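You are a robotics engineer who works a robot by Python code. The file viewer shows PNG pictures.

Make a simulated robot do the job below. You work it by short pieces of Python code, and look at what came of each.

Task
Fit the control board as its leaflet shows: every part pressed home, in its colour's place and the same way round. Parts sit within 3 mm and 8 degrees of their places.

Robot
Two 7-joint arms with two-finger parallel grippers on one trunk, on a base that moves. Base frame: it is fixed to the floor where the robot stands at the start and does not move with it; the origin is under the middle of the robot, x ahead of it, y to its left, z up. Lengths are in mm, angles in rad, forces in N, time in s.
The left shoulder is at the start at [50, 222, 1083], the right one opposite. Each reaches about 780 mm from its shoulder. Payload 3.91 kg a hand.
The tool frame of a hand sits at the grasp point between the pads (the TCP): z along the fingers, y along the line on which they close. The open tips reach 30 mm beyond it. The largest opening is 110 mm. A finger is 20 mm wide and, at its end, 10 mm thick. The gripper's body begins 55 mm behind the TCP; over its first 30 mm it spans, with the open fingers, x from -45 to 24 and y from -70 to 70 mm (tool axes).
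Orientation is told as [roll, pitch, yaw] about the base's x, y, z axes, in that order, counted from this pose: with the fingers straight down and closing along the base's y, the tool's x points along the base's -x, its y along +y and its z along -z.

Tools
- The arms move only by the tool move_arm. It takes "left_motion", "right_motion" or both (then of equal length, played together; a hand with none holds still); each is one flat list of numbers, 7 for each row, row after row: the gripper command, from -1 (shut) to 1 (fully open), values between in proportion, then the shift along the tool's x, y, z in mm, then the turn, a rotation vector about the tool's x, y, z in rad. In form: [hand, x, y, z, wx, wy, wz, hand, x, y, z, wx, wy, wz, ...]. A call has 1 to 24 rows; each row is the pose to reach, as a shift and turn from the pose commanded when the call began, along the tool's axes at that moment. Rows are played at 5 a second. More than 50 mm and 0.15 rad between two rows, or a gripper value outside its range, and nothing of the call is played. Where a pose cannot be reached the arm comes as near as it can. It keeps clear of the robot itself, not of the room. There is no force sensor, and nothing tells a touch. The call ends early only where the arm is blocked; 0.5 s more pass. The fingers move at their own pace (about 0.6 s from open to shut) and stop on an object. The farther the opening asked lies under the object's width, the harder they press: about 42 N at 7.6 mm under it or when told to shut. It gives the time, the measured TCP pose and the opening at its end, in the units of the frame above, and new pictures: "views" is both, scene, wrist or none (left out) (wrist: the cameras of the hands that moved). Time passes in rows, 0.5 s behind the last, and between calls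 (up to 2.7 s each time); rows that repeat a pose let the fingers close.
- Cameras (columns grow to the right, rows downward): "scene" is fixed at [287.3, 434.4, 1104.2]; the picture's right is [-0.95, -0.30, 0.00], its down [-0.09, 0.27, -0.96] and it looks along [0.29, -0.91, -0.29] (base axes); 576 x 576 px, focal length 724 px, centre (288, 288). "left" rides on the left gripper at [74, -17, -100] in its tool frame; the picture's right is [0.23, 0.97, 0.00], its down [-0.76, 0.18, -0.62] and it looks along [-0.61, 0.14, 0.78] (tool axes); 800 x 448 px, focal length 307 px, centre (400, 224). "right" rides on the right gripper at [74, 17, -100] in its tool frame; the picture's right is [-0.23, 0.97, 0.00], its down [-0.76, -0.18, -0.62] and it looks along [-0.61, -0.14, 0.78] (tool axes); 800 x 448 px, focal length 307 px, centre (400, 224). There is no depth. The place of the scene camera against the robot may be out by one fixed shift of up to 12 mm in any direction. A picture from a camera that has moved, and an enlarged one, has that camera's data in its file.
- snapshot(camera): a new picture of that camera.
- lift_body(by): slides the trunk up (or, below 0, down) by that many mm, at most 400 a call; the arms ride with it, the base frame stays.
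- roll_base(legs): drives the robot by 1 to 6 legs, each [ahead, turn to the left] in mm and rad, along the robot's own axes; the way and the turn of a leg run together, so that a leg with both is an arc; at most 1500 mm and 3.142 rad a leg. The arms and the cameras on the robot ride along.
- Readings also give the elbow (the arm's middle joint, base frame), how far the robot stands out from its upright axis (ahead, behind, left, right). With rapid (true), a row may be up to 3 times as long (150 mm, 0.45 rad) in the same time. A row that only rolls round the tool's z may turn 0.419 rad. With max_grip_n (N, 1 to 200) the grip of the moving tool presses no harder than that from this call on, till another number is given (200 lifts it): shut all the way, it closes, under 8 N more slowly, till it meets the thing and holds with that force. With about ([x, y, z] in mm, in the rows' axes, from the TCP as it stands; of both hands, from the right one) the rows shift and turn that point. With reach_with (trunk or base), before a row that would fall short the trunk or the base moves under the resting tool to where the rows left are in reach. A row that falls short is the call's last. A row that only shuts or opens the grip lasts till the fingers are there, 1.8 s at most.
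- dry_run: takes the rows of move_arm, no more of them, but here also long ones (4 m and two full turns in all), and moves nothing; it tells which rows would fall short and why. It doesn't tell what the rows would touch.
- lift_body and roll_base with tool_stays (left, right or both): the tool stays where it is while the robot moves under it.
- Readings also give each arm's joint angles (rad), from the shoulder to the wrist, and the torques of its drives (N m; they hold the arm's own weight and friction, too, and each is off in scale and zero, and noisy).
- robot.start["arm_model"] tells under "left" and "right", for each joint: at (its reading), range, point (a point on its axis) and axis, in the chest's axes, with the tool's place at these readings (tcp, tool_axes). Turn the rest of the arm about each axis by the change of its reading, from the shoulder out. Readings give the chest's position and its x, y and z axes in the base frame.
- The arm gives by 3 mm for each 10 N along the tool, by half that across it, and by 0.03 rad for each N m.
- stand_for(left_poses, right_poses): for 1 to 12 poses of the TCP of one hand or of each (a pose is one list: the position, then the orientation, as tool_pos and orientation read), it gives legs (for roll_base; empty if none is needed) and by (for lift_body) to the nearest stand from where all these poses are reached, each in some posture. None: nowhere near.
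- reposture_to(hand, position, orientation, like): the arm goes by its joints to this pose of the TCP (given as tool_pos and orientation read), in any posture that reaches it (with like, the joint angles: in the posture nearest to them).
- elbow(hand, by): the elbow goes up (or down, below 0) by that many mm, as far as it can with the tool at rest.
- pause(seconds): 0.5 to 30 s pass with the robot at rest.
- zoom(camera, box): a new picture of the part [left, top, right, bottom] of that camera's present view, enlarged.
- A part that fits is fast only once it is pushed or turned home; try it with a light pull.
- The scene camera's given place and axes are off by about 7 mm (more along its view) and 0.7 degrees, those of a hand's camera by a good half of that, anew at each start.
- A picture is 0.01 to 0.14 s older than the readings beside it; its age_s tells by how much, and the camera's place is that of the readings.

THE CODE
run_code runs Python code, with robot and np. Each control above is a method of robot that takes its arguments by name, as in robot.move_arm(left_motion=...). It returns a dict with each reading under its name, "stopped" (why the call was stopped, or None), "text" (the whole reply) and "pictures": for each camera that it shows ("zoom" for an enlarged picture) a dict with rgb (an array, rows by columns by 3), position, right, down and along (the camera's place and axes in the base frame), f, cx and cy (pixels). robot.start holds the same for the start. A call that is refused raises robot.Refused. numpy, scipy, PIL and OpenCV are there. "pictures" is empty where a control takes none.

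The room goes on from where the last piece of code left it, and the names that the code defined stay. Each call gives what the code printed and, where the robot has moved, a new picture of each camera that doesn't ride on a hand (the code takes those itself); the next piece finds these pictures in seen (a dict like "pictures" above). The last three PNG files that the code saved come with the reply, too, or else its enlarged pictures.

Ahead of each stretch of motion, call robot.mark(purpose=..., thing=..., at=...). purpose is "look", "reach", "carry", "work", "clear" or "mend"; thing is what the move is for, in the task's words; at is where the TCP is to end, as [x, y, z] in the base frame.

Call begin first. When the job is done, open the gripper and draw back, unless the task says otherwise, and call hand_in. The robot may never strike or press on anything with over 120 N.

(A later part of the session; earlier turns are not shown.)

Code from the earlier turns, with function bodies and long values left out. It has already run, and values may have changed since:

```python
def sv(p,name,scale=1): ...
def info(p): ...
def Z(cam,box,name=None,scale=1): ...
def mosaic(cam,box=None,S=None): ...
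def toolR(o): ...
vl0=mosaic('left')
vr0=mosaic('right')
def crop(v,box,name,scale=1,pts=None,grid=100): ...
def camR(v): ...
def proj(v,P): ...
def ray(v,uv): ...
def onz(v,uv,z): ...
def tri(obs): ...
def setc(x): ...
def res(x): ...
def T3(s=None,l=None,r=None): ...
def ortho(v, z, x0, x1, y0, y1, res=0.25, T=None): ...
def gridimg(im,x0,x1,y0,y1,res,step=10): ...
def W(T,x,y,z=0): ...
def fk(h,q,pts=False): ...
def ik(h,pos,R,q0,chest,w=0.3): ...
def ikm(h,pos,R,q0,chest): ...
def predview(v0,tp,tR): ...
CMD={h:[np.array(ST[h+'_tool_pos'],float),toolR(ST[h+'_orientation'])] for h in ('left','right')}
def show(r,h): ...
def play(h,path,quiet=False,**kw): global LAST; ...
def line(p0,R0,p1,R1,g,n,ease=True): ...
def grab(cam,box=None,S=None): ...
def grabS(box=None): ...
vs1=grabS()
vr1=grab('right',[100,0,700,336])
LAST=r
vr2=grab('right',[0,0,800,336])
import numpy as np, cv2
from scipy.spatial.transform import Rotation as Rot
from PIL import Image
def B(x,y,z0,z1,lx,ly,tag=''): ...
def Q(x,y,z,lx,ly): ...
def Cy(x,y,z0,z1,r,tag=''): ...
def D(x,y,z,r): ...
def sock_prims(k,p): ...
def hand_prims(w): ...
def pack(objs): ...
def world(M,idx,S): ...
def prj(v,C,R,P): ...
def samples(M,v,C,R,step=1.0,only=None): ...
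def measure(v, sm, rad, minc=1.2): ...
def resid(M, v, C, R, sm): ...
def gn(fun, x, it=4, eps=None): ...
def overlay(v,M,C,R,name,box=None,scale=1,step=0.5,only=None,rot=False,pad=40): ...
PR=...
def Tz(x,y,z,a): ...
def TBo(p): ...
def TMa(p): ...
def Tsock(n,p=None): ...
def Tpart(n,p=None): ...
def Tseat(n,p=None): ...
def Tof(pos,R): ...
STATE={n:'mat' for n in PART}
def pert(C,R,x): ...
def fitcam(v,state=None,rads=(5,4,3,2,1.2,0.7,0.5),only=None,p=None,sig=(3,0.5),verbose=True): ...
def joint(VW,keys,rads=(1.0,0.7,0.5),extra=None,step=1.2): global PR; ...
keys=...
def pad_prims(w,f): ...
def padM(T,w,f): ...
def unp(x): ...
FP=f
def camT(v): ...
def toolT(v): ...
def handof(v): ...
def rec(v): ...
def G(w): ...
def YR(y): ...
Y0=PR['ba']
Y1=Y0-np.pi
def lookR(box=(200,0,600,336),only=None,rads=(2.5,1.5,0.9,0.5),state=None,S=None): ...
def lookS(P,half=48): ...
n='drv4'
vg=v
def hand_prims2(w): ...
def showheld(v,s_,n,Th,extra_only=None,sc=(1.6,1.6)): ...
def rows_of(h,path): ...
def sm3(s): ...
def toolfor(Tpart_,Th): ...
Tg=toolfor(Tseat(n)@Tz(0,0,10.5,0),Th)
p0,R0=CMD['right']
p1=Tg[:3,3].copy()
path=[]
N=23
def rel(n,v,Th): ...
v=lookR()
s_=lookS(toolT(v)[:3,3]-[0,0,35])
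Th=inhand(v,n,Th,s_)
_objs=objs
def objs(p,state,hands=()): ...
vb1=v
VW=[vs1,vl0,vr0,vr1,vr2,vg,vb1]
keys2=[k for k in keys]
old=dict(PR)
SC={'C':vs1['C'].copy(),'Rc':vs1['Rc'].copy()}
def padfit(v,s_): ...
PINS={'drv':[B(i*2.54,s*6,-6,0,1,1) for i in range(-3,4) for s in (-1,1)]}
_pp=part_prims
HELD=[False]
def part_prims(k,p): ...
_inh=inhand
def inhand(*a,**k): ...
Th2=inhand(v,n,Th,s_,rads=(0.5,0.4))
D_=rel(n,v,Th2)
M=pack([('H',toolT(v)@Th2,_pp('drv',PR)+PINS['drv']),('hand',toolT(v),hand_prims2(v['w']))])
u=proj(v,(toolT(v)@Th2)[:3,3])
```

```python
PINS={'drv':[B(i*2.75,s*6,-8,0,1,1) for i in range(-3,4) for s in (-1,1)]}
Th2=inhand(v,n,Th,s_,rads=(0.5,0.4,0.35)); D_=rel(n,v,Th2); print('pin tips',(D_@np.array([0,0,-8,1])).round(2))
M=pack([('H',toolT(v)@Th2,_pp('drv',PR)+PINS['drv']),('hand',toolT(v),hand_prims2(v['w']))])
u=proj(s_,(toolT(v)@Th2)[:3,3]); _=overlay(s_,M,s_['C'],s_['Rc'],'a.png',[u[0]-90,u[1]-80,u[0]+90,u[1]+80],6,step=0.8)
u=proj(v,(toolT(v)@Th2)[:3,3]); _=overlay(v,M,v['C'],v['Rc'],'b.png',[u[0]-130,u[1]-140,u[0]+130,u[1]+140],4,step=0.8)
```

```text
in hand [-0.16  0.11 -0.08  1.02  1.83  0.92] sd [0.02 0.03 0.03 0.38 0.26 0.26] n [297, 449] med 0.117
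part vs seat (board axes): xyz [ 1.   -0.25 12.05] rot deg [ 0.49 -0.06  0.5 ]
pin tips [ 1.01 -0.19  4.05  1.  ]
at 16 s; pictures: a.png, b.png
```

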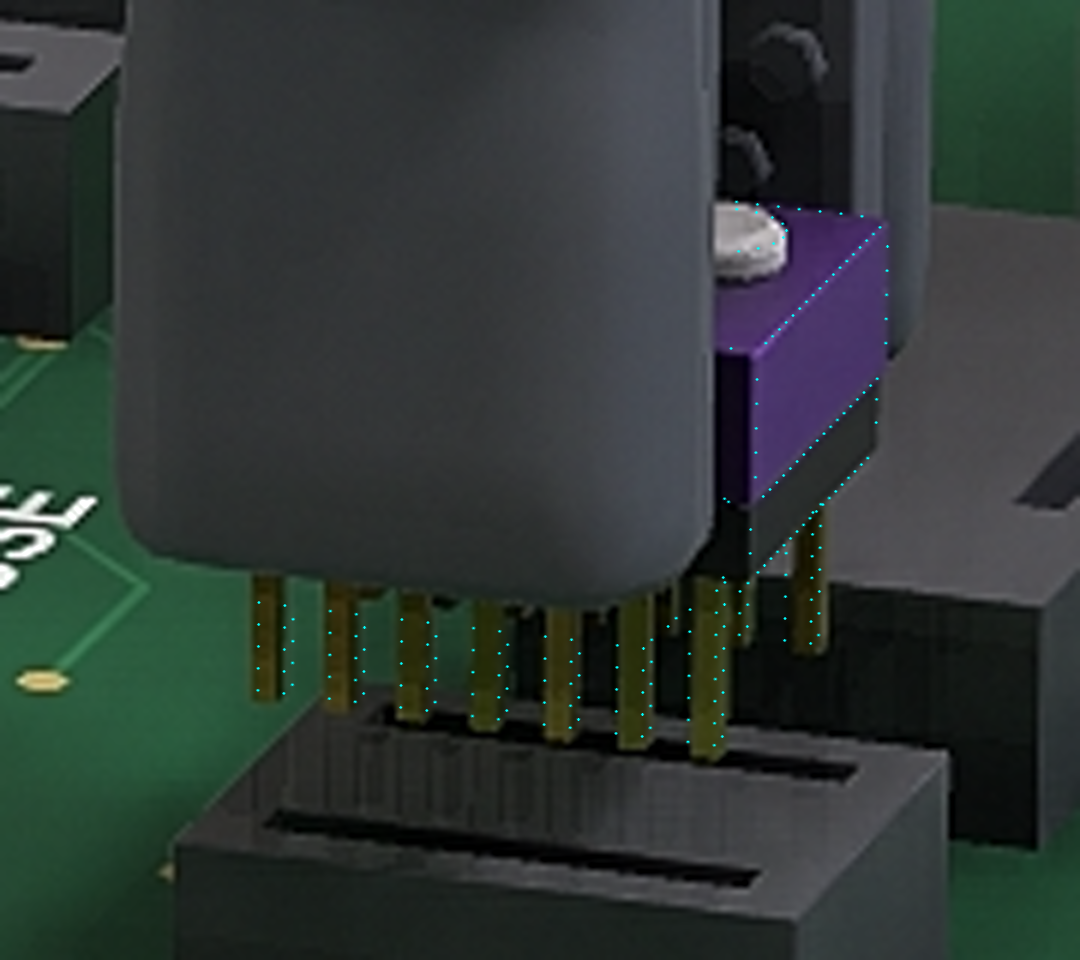

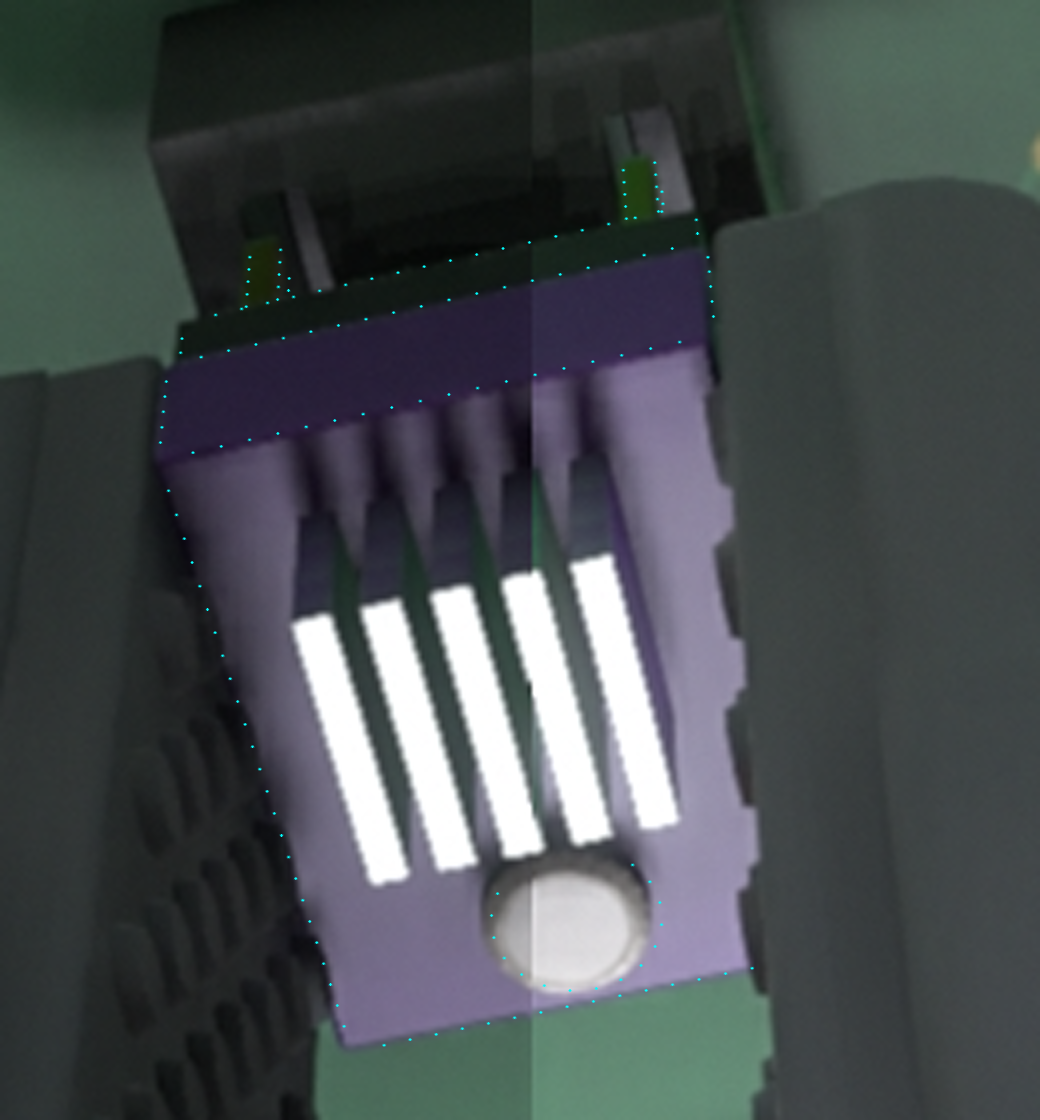

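```python
Th=Th2; RB=TBo(PR)[:3,:3]
p0,R0=CMD['right']; pa=p0-RB@np.array([1.1,-0.25,0]); zs=p0[2]-12.05
def at(z): return np.array([pa[0],pa[1],z])
path=[(at(zs+10.5),R0,-1),(at(zs+8),R0,-1),(at(zs+4.5),R0,-1),(at(zs+1),R0,-1),(at(zs-2),R0,-1)]
robot.mark(purpose='work',thing='purple driver',at=at(zs).tolist())
r=play('right',path)
def check(n,Th,rads=(1.5,0.9,0.5,0.4)):
    st=dict(STATE); Tt=Tof(np.array(LAST['right_tool_pos']),toolR(LAST['right_orientation'])); st[n]=Tt@Th
    v=lookR(state=st); s_=lookS(toolT(v)[:3,3]-[0,0,35])
    Th=inhand(v,n,Th,s_,rads=rads,sig=(1,0.3,1.5,0.7,2.5,0.7)); D=rel(n,v,Th); showheld(v,s_,n,Th); print('Th',Th[:3,3].round(2))
    return v,s_,Th,D
v,s_,Th,D_=check(n,Th)
```

```text
t 17.2 stop None pos [ 513.1 -448.9  821.2] err [1.3 0.7 3.1] rot err [-0.004 -0.005 -0.001] w 15.5
   q [ 1.49  1.32 -1.71  1.59 -1.6   1.36  0.33] tq [5.23, -0.86, 4.32, 0.73, 0.48, -0.46, -0.07] chest [93.4, 1.6, 1081.9]
cam fit [ 0.26 -0.31  0.93  0.01 -0.05 -0.11] n 2134 med 0.052
true [ 513.04 -449.66  822.89] true-cmd [ 1.28 -0.03  4.83] [-0.0044 -0.0042 -0.0002] true-read [-0.06 -0.76  1.69]
in hand [ 0.23 -0.16  0.25 -0.59 -1.99 -0.42] sd [0.04 0.05 0.04 0.47 0.45 0.27] n [246, 176] med 0.06
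part vs seat (board axes): xyz [ 0.52 -0.31  1.82] rot deg [-0.1  -1.42  0.29]
Th [-0.32  0.43 31.27]
at 17 s; pictures: scene, a.png
```

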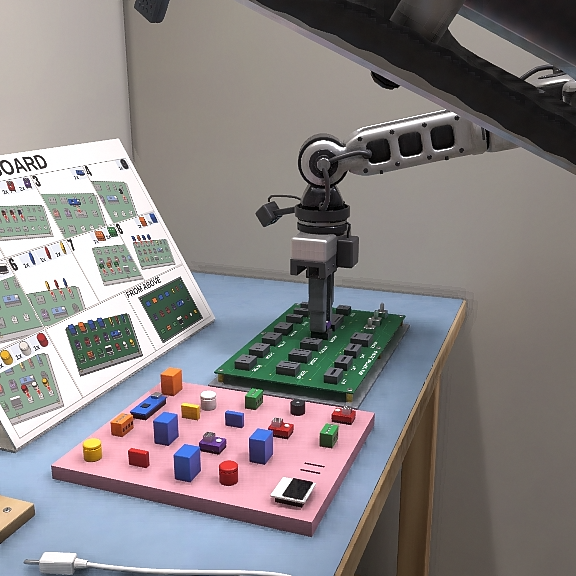

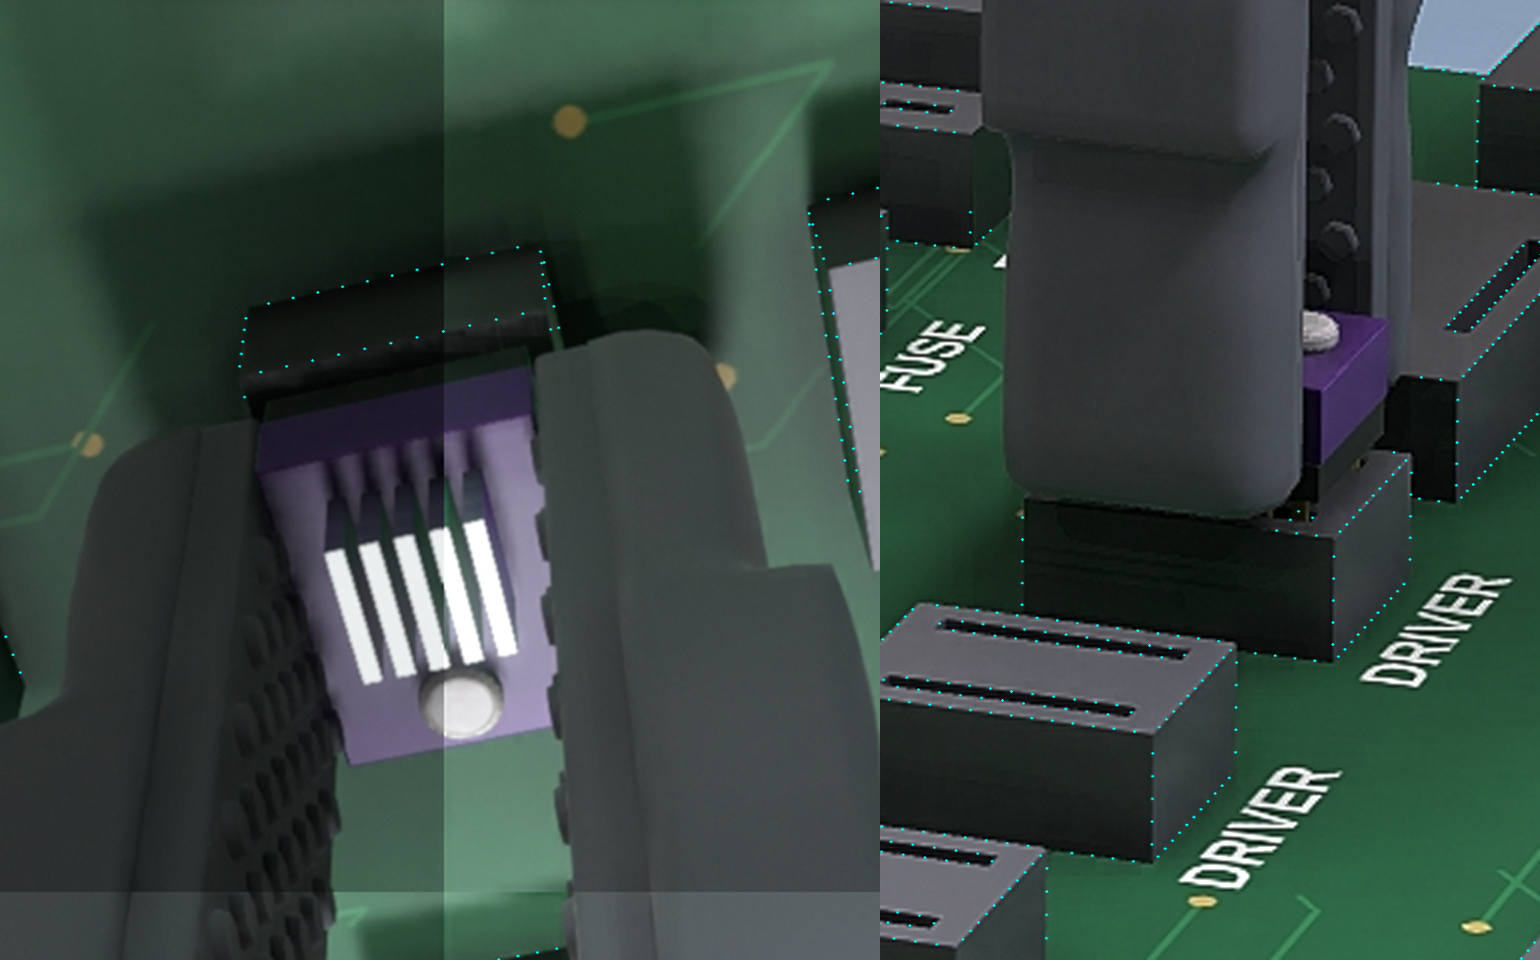

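```python
path=[(at(zs-4.5),R0,-1),(at(zs-7),R0,-1)]
r=play('right',path)
v,s_,Th,D_=check(n,Th)
```

```text
t 17.8 stop None pos [ 513.  -451.1  820.8] err [ 1.2 -1.5  7.7] rot err [-0.001 -0.003 -0.003] w 15.5
   q [ 1.49  1.32 -1.71  1.58 -1.6   1.35  0.32] tq [3.24, -0.92, 3.09, 0.01, -0.03, -0.94, -0.1] chest [93.2, 1.1, 1083.3]
cam fit [ 0.58  0.95  0.08  0.02 -0.02 -0.27] n 2141 med 0.051
true [ 513.14 -449.8   821.38] true-cmd [ 1.38 -0.17  8.31] [-0.0013 -0.0027 -0.0006] true-read [0.14 1.3  0.58]
in hand [-0.08  0.03 -0.22 -0.34 -0.49 -0.19] sd [0.05 0.05 0.04 0.47 0.47 0.28] n [242, 136] med 0.054
part vs seat (board axes): xyz [ 0.51 -0.32  0.07] rot deg [-0.12 -1.6   0.16]
Th [-0.39  0.4  31.49]
at 18 s; pictures: scene, a.png
```

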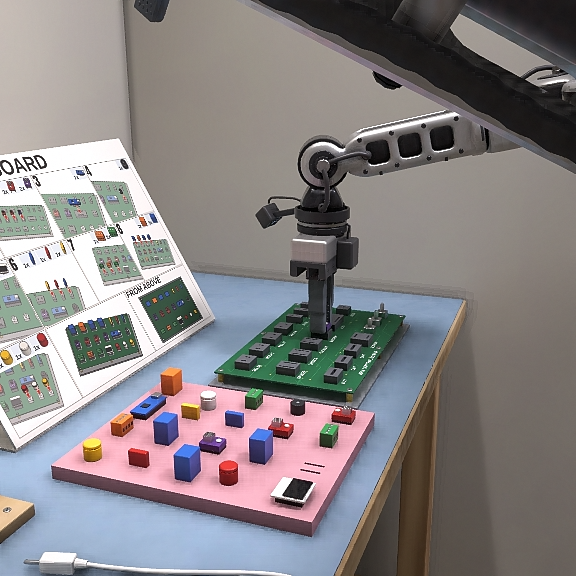

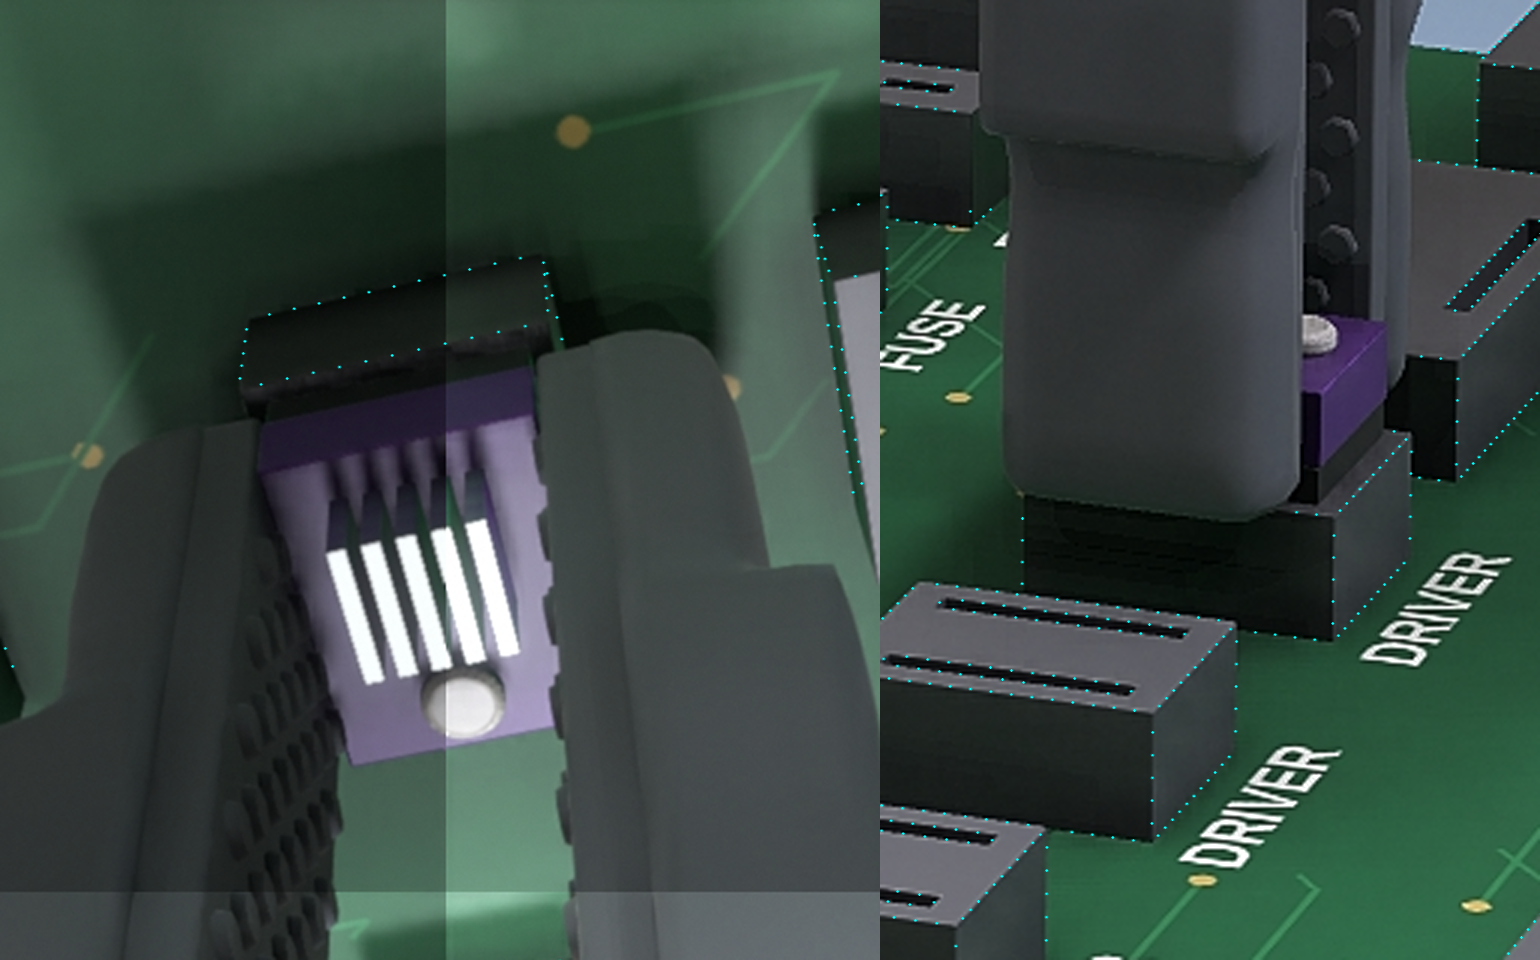

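```python
path=[(at(zs-2.5),R0,-1),(at(zs+1.5),R0,-1)]
r=play('right',path)
v,s_,Th,D_=check(n,Th)
```

```text
t 18.4 stop None pos [ 513.1 -451.   820.7] err [ 1.3 -1.4 -0.9] rot err [-0.004  0.002 -0.003] w 15.5
   q [ 1.49  1.32 -1.7   1.59 -1.6   1.36  0.33] tq [9.41, 0.33, 7.46, 1.42, 0.37, -0.2, -0.02] chest [94.6, -0.4, 1083.9]
cam fit [ 0.77  1.17  0.11 -0.11  0.09 -0.27] n 2184 med 0.051
true [ 513.28 -449.73  821.35] true-cmd [ 1.52 -0.1  -0.21] [-0.0028  0.0013 -0.0006] true-read [0.18 1.27 0.65]
in hand [-0.01  0.01 -0.02 -0.08 -0.04 -0.16] sd [0.05 0.05 0.04 0.47 0.47 0.28] n [244, 137] med 0.057
part vs seat (board axes): xyz [ 0.51 -0.3   0.03] rot deg [-0.26 -1.4   0.07]
Th [-0.4   0.39 31.51]
at 18 s; pictures: scene, a.png
```

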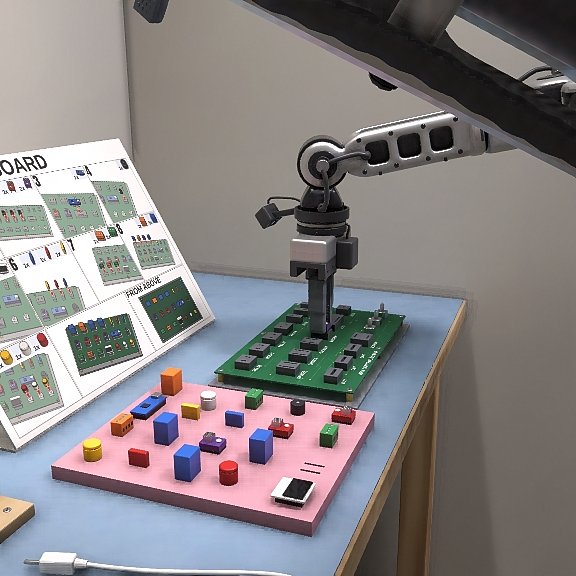

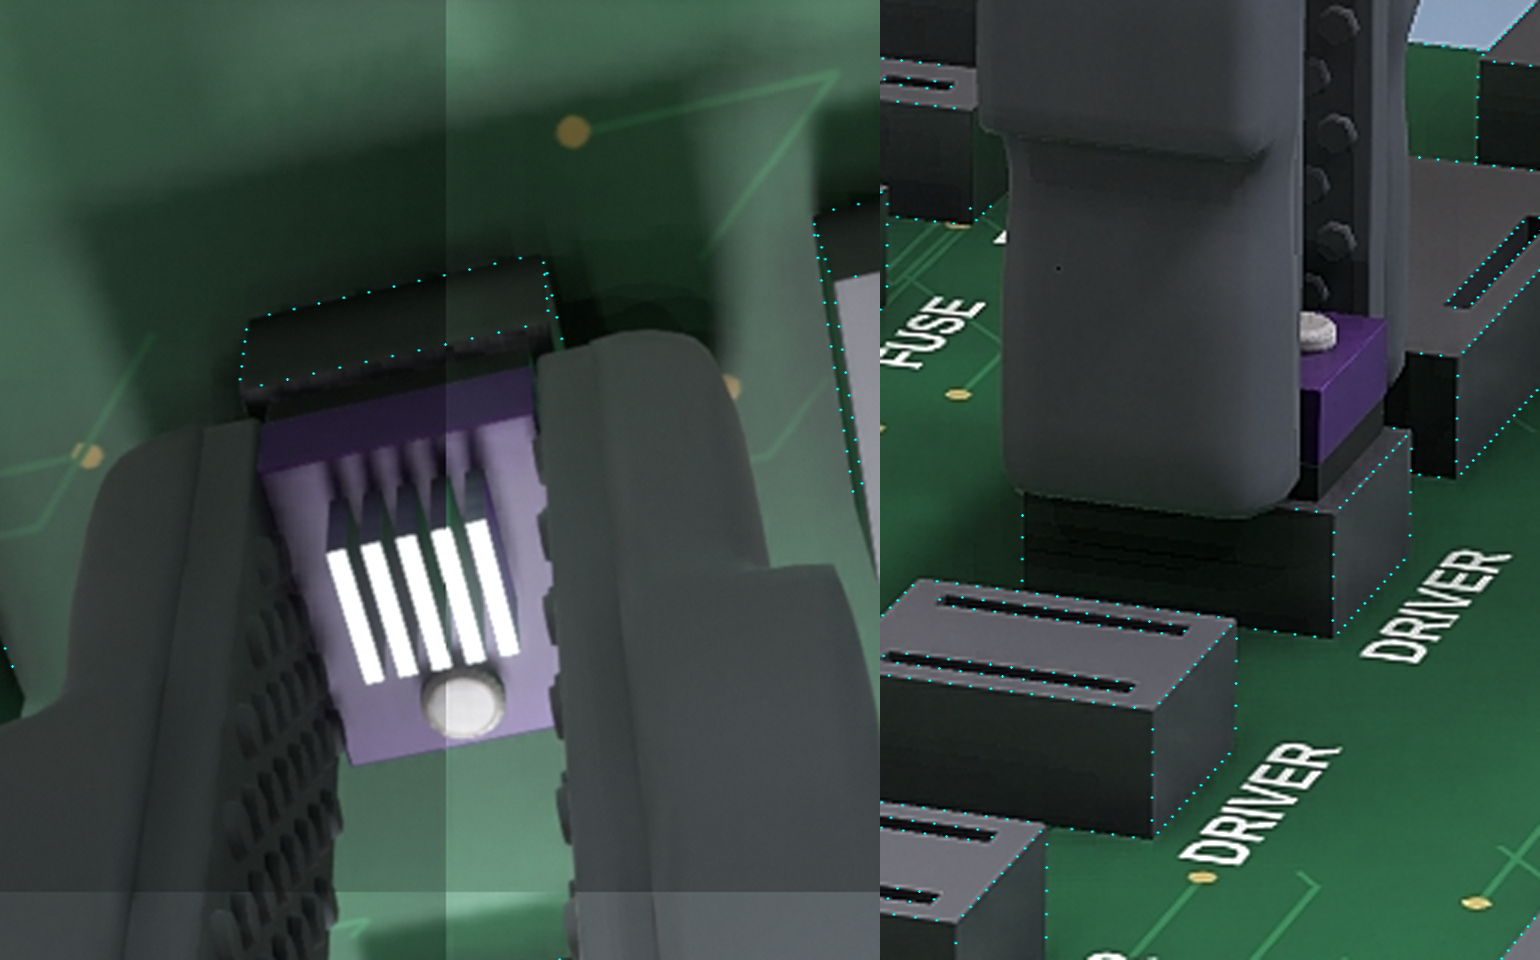

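```python
STATE[n]='seat'
def travel(p0,p1,y0,y1,ztop,N,g,up=0.25,down=0.28,lin_turn=True):
    out=[]
    for i in range(1,N+1):
        u=i/N; s=sm3(min(u/0.94,1)); p=p0+(p1-p0)*s
        p[2]=p0[2]+(ztop-p0[2])*np.sin(min(u/up,1)*np.pi/2)+(p1[2]-ztop)*sm3((u-(1-down))/down)
        out.append((p,YR(y0+(y1-y0)*u),g))
    return out
n='drv3'; pg=Tpart(n)[:3,3]+[0,0,32.0]
ph=pg+np.array([0,-0.2,19.0])
path=[(at(zs+1),R0,G(28)),(at(zs+8),R0,G(28)),(at(zs+21),R0,G(28))]+travel(at(zs+21),ph,Y1,Y0,852,21,G(28),down=0.3)
robot.mark(purpose='reach',thing='red driver',at=ph.tolist())
r=play('right',path)
v=lookR()
M=pack(objs(PR,STATE,handof(v))); _=overlay(v,M,v['C'],v['Rc'],'a.png',[0,0,1600,1200],0.7,step=1.5)
s_=lookS(Tseat('drv4')[:3,3]); M=pack(objs(PR,STATE,handof(v))); _=overlay(s_,M,s_['C'],s_['Rc'],'b.png',[138,138,438,438],3,step=1.5)
```

```text
t 23.9 stop None pos [ 432.9 -236.6  825.8] err [ 1.4 -0.1  0.9] rot err [-0.001 -0.003  0.   ] w 28.4
   q [ 1.52  1.12 -1.78  2.22 -1.74  1.39 -1.97] tq [8.02, 0.12, 5.84, 1.24, -0.11, 0.1, -0.05] chest [93.4, -0.1, 1082.0]
cam fit [-0.41  0.73  0.11  0.05 -0.34 -0.08] n 1431 med 0.046
true [ 432.15 -235.62  826.19] true-cmd [0.69 0.93 1.31] [-0.0016  0.0005  0.0011] true-read [-0.75  0.98  0.39]
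at 24 s; pictures: scene, a.png, b.png
```

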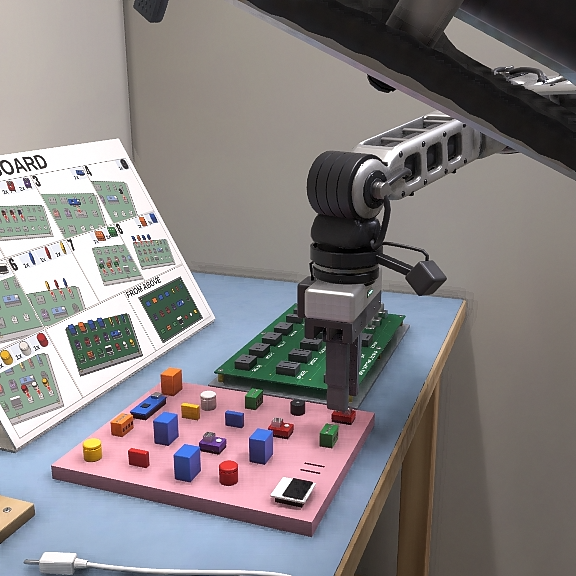

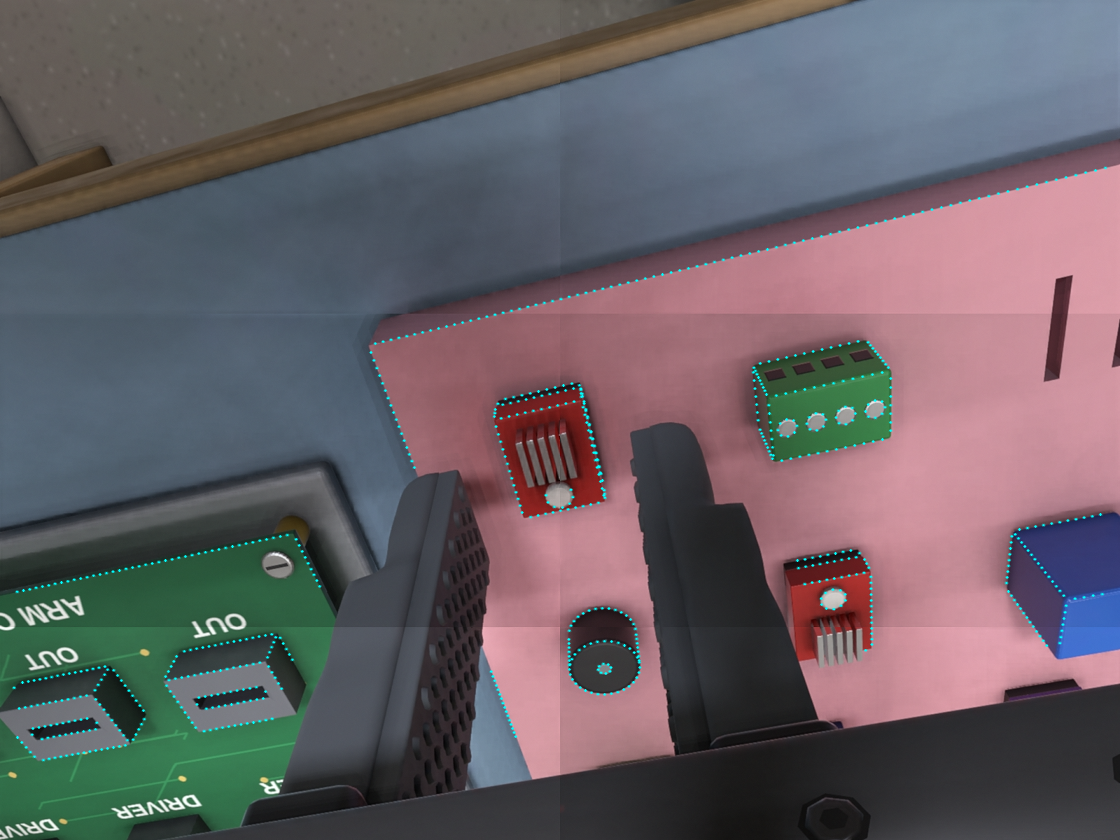

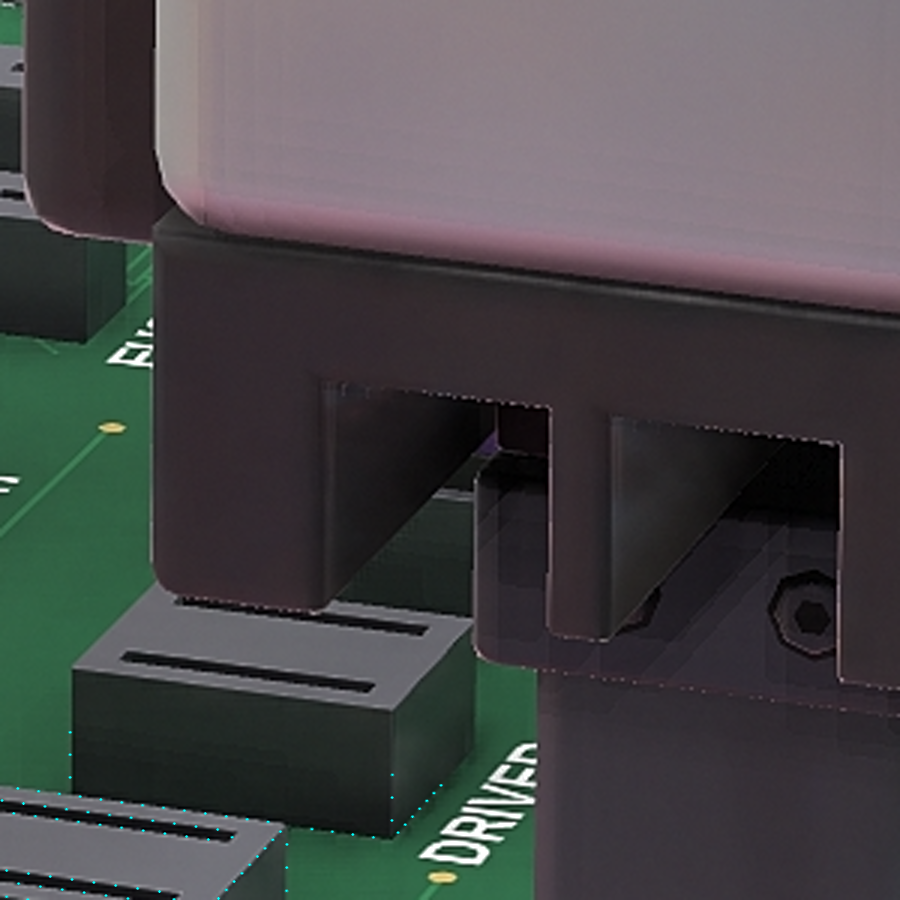

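```python
def pickrows(pc,R,w,lift=26):
    p0=CMD['right'][0]; h=p0[2]-pc[2]; o=[]
    zs_=[0.6*h,0.18*h,0] if h>12 else ([0.35*h,0] if h>3 else [0])
    for z in zs_: o.append((pc+[0,0,z],R,G(w)))
    o+=[(pc,R,G(w-3)),(pc,R,-1),(pc+[0,0,3],R,-1),(pc+[0,0,11],R,-1),(pc+[0,0,lift],R,-1)]
    return o
pc=pg-v['err'][0]; R=YR(Y0)
robot.mark(purpose='reach',thing='red driver',at=pc.tolist())
r=play('right',pickrows(pc,R,28,30),quiet=True); print(r['right_width'])
assert 14.5<r['right_width']<17 and not r['stopped']
STATE[n]='hand'
Th=np.linalg.inv(Tof(pg,YR(Y0)))@Tpart(n)
EB=np.array([1.2,0,1.2])
p1=toolfor(Tseat(n)@Tz(0,0,11.5,0),Th)[:3,3]-EB
robot.mark(purpose='carry',thing='red driver',at=p1.tolist())
r=play('right',travel(CMD['right'][0],p1,Y0,Y1,856,22,-1))
def showheld(v,s_,n,Th,name='a.png'):
    st={k:s for k,s in STATE.items() if k!=n}; Tp=toolT(v)@Th
    M=pack(objs(PR,st)+[('hand',toolT(v),hand_prims2(v['w'])),('Hh',Tp,_pp(n[:3],PR)+PINS.get(n[:3],[]))])
    u=proj(v,Tp[:3,3]); a=overlay(v,M,v['C'],v['Rc'],None,[u[0]-220,max(u[1]-220,0),u[0]+220,max(u[1]-220,0)+400],2,step=1.5)
    u=proj(s_,Tp[:3,3]); t=int(np.clip(u[1]-100,0,s_['rgb'].shape[0]-200)); l=int(np.clip(u[0]-85,0,s_['rgb'].shape[1]-170))
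    b=overlay(s_,M,s_['C'],s_['Rc'],None,[l,t,l+170,t+200],4,step=1.5)
    Image.fromarray(np.hstack([a[:800],b[:800]])).save(name)
v,s_,Th,D_=check(n,Th); print('tips',(D_@np.array([0,0,-8,1])).round(2))
```

```text
15.3
t 31.3 stop None pos [ 512.8 -408.   832.7] err [-0.5 -0.1  0.6] rot err [ 0.     0.001 -0.004] w 15.3
   q [ 1.48  1.28 -1.66  1.69 -1.62  1.4   0.47] tq [8.6, 0.89, 7.16, 0.18, 0.03, -0.06, -0.03] chest [94.3, -0.7, 1084.4]
cam fit [ 1.09  0.61 -0.23  0.14 -0.02 -0.17] n 2730 med 0.059
true [ 514.84 -407.5   833.08] true-cmd [1.51 0.43 0.97] [-0.0014  0.0011 -0.0025] true-read [2.04 0.5  0.38]
in hand [-0.05 -0.25  1.52  0.36 -0.13  0.92] sd [0.02 0.03 0.03 0.35 0.26 0.24] n [300, 376] med 0.097
part vs seat (board axes): xyz [ 0.2   0.15 12.8 ] rot deg [ 0.12 -0.01  0.59]
Th [-0.05  0.25 30.48]
tips [0.2  0.16 4.8  1.  ]
at 31 s; pictures: scene, a.png
```

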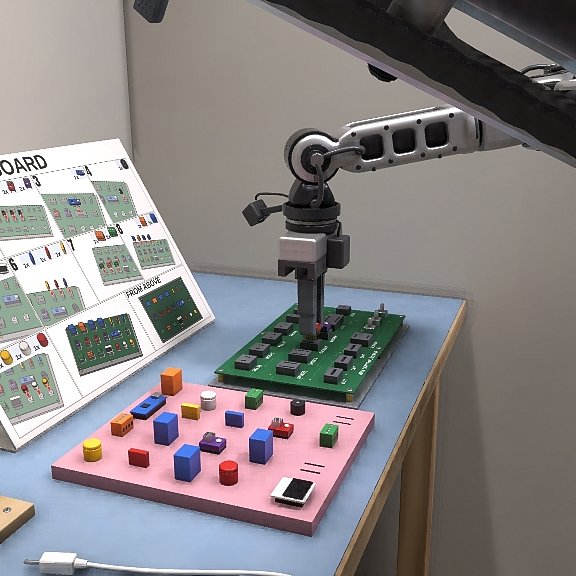

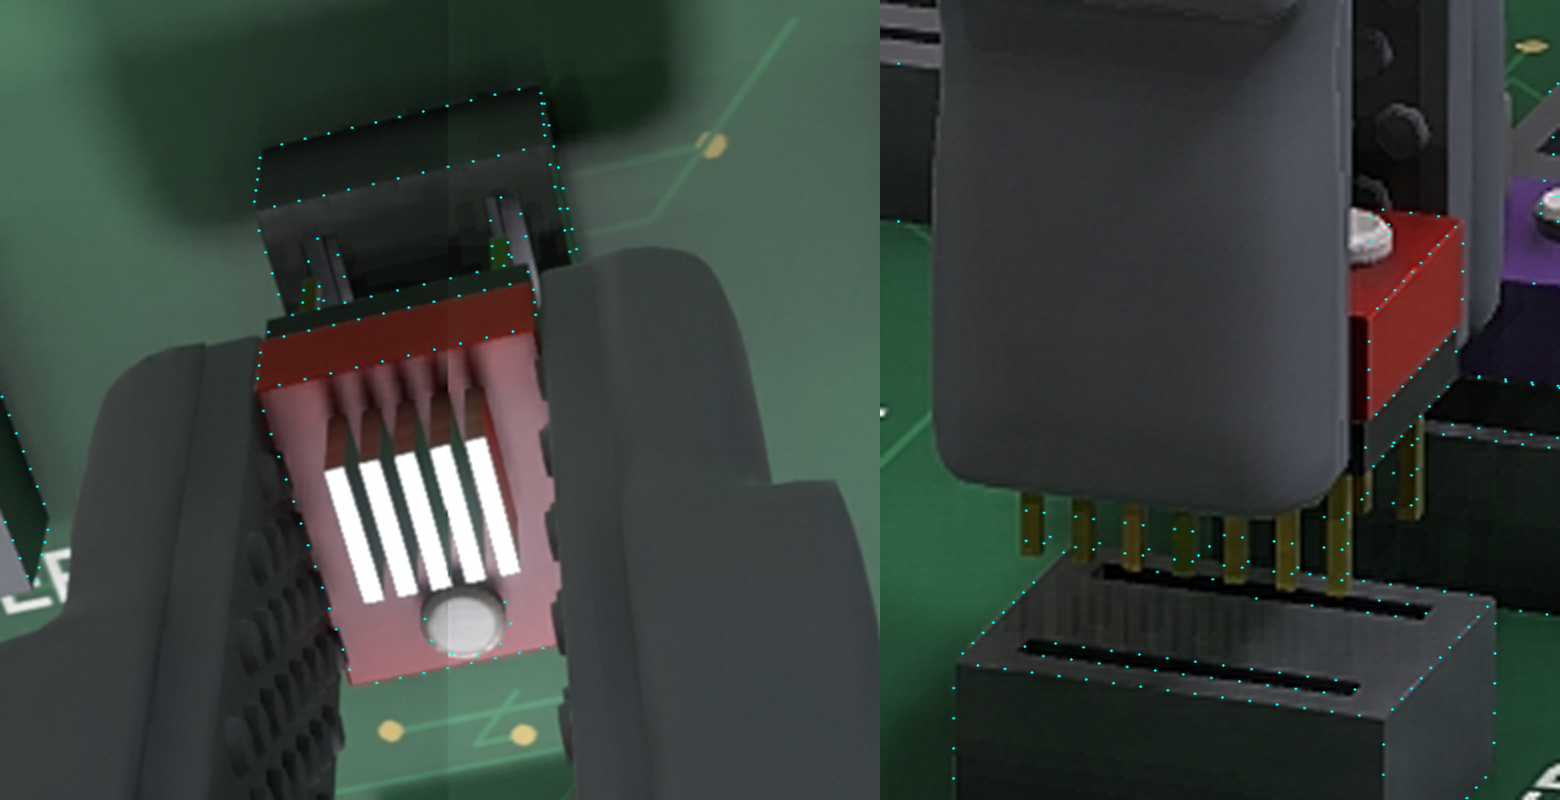

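```python
def insert(n,thing,D,Th,pin=8,press=8,pull=2,bias=(0,0),stop1=1.5,dyaw=0):
    global pa,zs,R0
    tip=D@np.array([0,0,-pin,1.]); p0,R0=CMD['right']; R0=Rot.from_euler('z',dyaw).as_matrix()@R0
    off=0.7*tip[:2]+0.3*D[:2,3]
    pa=p0-RB@np.array([off[0]-bias[0],off[1]-bias[1],0]); zs=p0[2]-D[2,3]; h=D[2,3]
    robot.mark(purpose='work',thing=thing,at=at(zs).tolist())
    z1=max(pin+2,h-2.5) if h>pin+2.5 else h-0.5
    r=play('right',[(at(zs+z1),R0,-1),(at(zs+pin-0.5),R0,-1),(at(zs+(pin+stop1)/2-0.5),R0,-1),(at(zs+stop1),R0,-1)],quiet=True)
    v,s_,Th2,D=check(n,Th)
    if D[2,3]>stop1+2.0 or abs(Th2[2,3]-Th[2,3])>1.0 or r['stopped']:
        print('NOT ENTERED'); return v,s_,Th2,D,False
    return presshome(n,Th2,press,pull)
def presshome(n,Th,press=8,pull=2):
    r=play('right',[(at(zs-press*0.4),R0,-1),(at(zs-press*0.85),R0,-1),(at(zs-press),R0,-1),(at(zs-press),R0,-1),(at(zs-press*0.35),R0,-1),(at(zs+pull),R0,-1)])
    v,s_,Th,D=check(n,Th)
    return v,s_,Th,D,abs(D[2,3])<0.45
v,s_,Th,D_,ok=insert(n,'red driver',D_,Th); print(ok)
```

```text
cam fit [ 0.51  0.17 -0.18 -0.13 -0.02 -0.05] n 2431 med 0.06
true [ 514.55 -407.79  824.92] true-cmd [1.43 0.28 4.11] [-0.0018 -0.0016 -0.0018] true-read [-0.85 -0.19  0.32]
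in hand [ 0.12 -0.08  0.09 -0.55 -1.11 -0.32] sd [0.03 0.04 0.03 0.4  0.39 0.26] n [275, 197] med 0.086
part vs seat (board axes): xyz [ 0.14 -0.25  4.72] rot deg [-0.2  -0.81  0.44]
Th [ 0.07  0.33 30.39]
NOT ENTERED
False
at 32 s; pictures: scene, a.png
```

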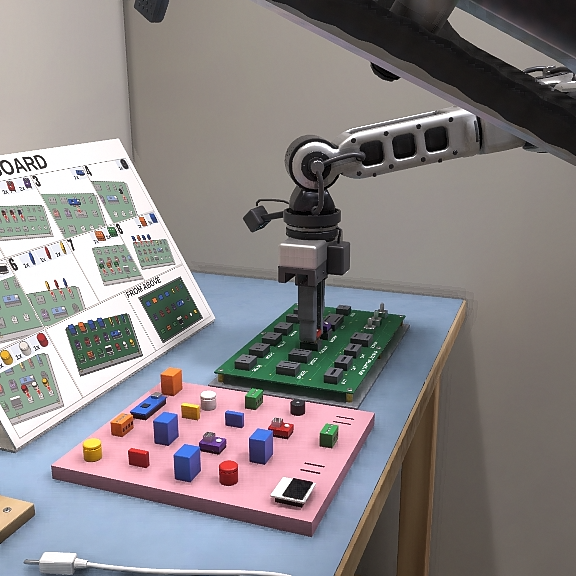

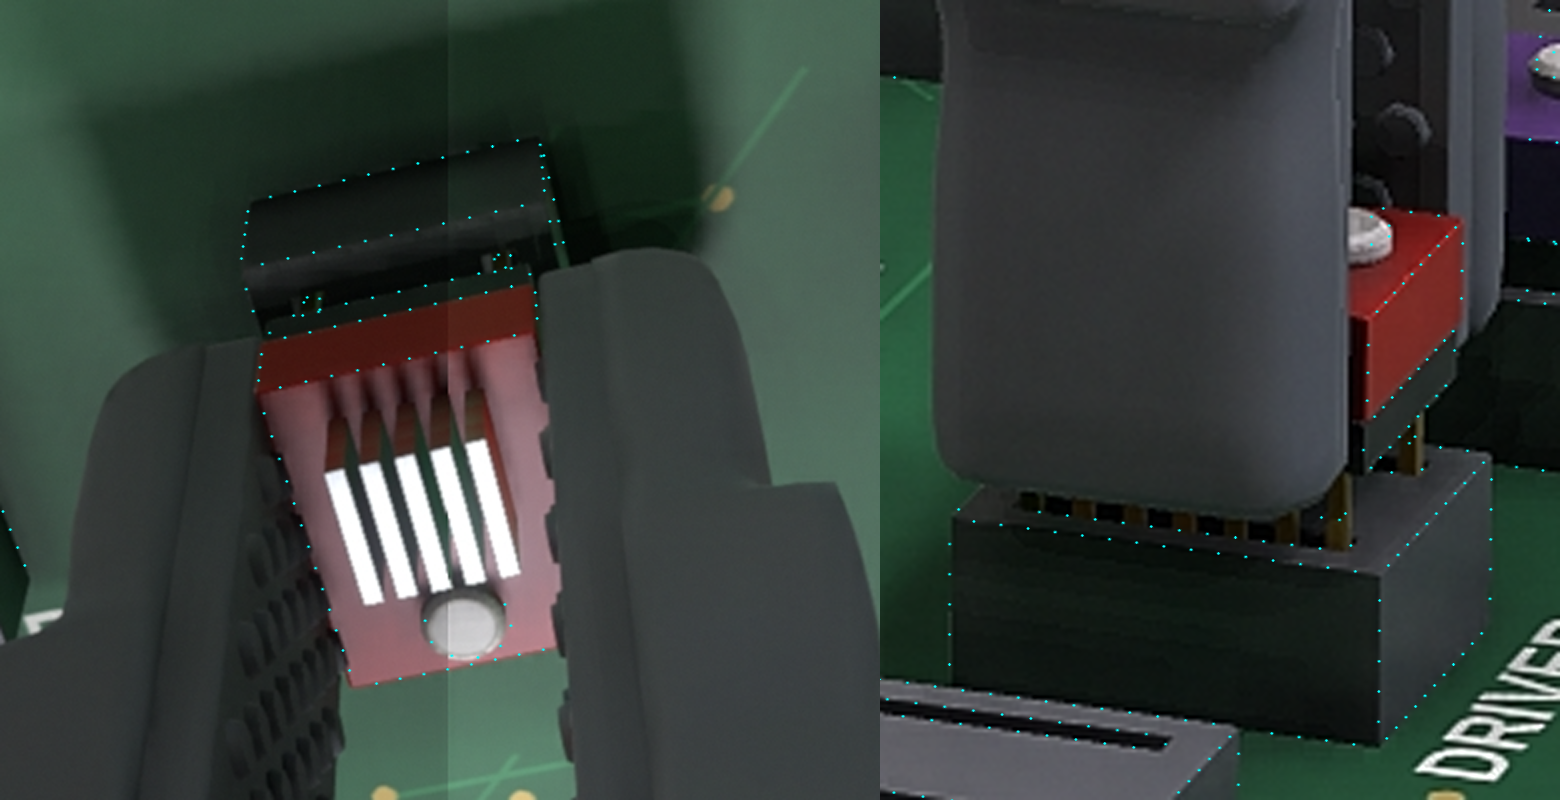

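```python
def insert(n,thing,D,Th,pin=8,press=8,pull=2,bias=(0,0),stop1=1.0,dyaw=0):
    global pa,zs,R0
    tip=D@np.array([0,0,-pin,1.]); p0,R0=CMD['right']; R0=Rot.from_euler('z',dyaw).as_matrix()@R0
    off=0.7*tip[:2]+0.3*D[:2,3]
    pa=p0-RB@np.array([off[0]-bias[0],off[1]-bias[1],0]); zs=p0[2]-D[2,3]; h=D[2,3]
    robot.mark(purpose='work',thing=thing,at=at(zs).tolist())
    z1=max(pin+2,h-2.5) if h>pin+2.5 else h-0.5
    r=play('right',[(at(zs+z1),R0,-1),(at(zs+pin-0.5),R0,-1),(at(zs+(pin+stop1)/2-0.5),R0,-1),(at(zs+stop1),R0,-1)],quiet=True)
    v,s_,Th2,D=check(n,Th)
    if D[2,3]>pin-1.8 or abs(Th2[2,3]-Th[2,3])>1.0 or r['stopped']:
        print('NOT ENTERED'); return v,s_,Th2,D,False
    return presshome(n,Th2,press,pull)
v,s_,Th,D_,ok=presshome(n,Th); print(ok)
```

```text
t 33.7 stop None pos [ 514.6 -408.5  819.4] err [ 1.5 -0.4 -1.9] rot err [-0.003 -0.002 -0.002] w 15.3
   q [ 1.44  1.28 -1.66  1.68 -1.64  1.37  0.47] tq [9.68, 2.02, 7.24, 1.48, 0.44, 0.51, -0.04] chest [95.1, 0.5, 1084.4]
cam fit [ 0.44  1.37  0.46 -0.02 -0.09 -0.07] n 2234 med 0.063
true [ 514.8  -407.77  820.28] true-cmd [ 1.68  0.31 -1.03] [-0.0029 -0.0009 -0.0016] true-read [0.2  0.73 0.88]
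in hand [ 0.08 -0.02  0.05 -0.13 -0.94 -0.11] sd [0.05 0.05 0.04 0.48 0.45 0.28] n [247, 133] med 0.066
part vs seat (board axes): xyz [ 0.45 -0.27  0.13] rot deg [-0.34 -1.31  0.39]
Th [ 0.15  0.35 30.34]
True
at 34 s; pictures: scene, a.png
```

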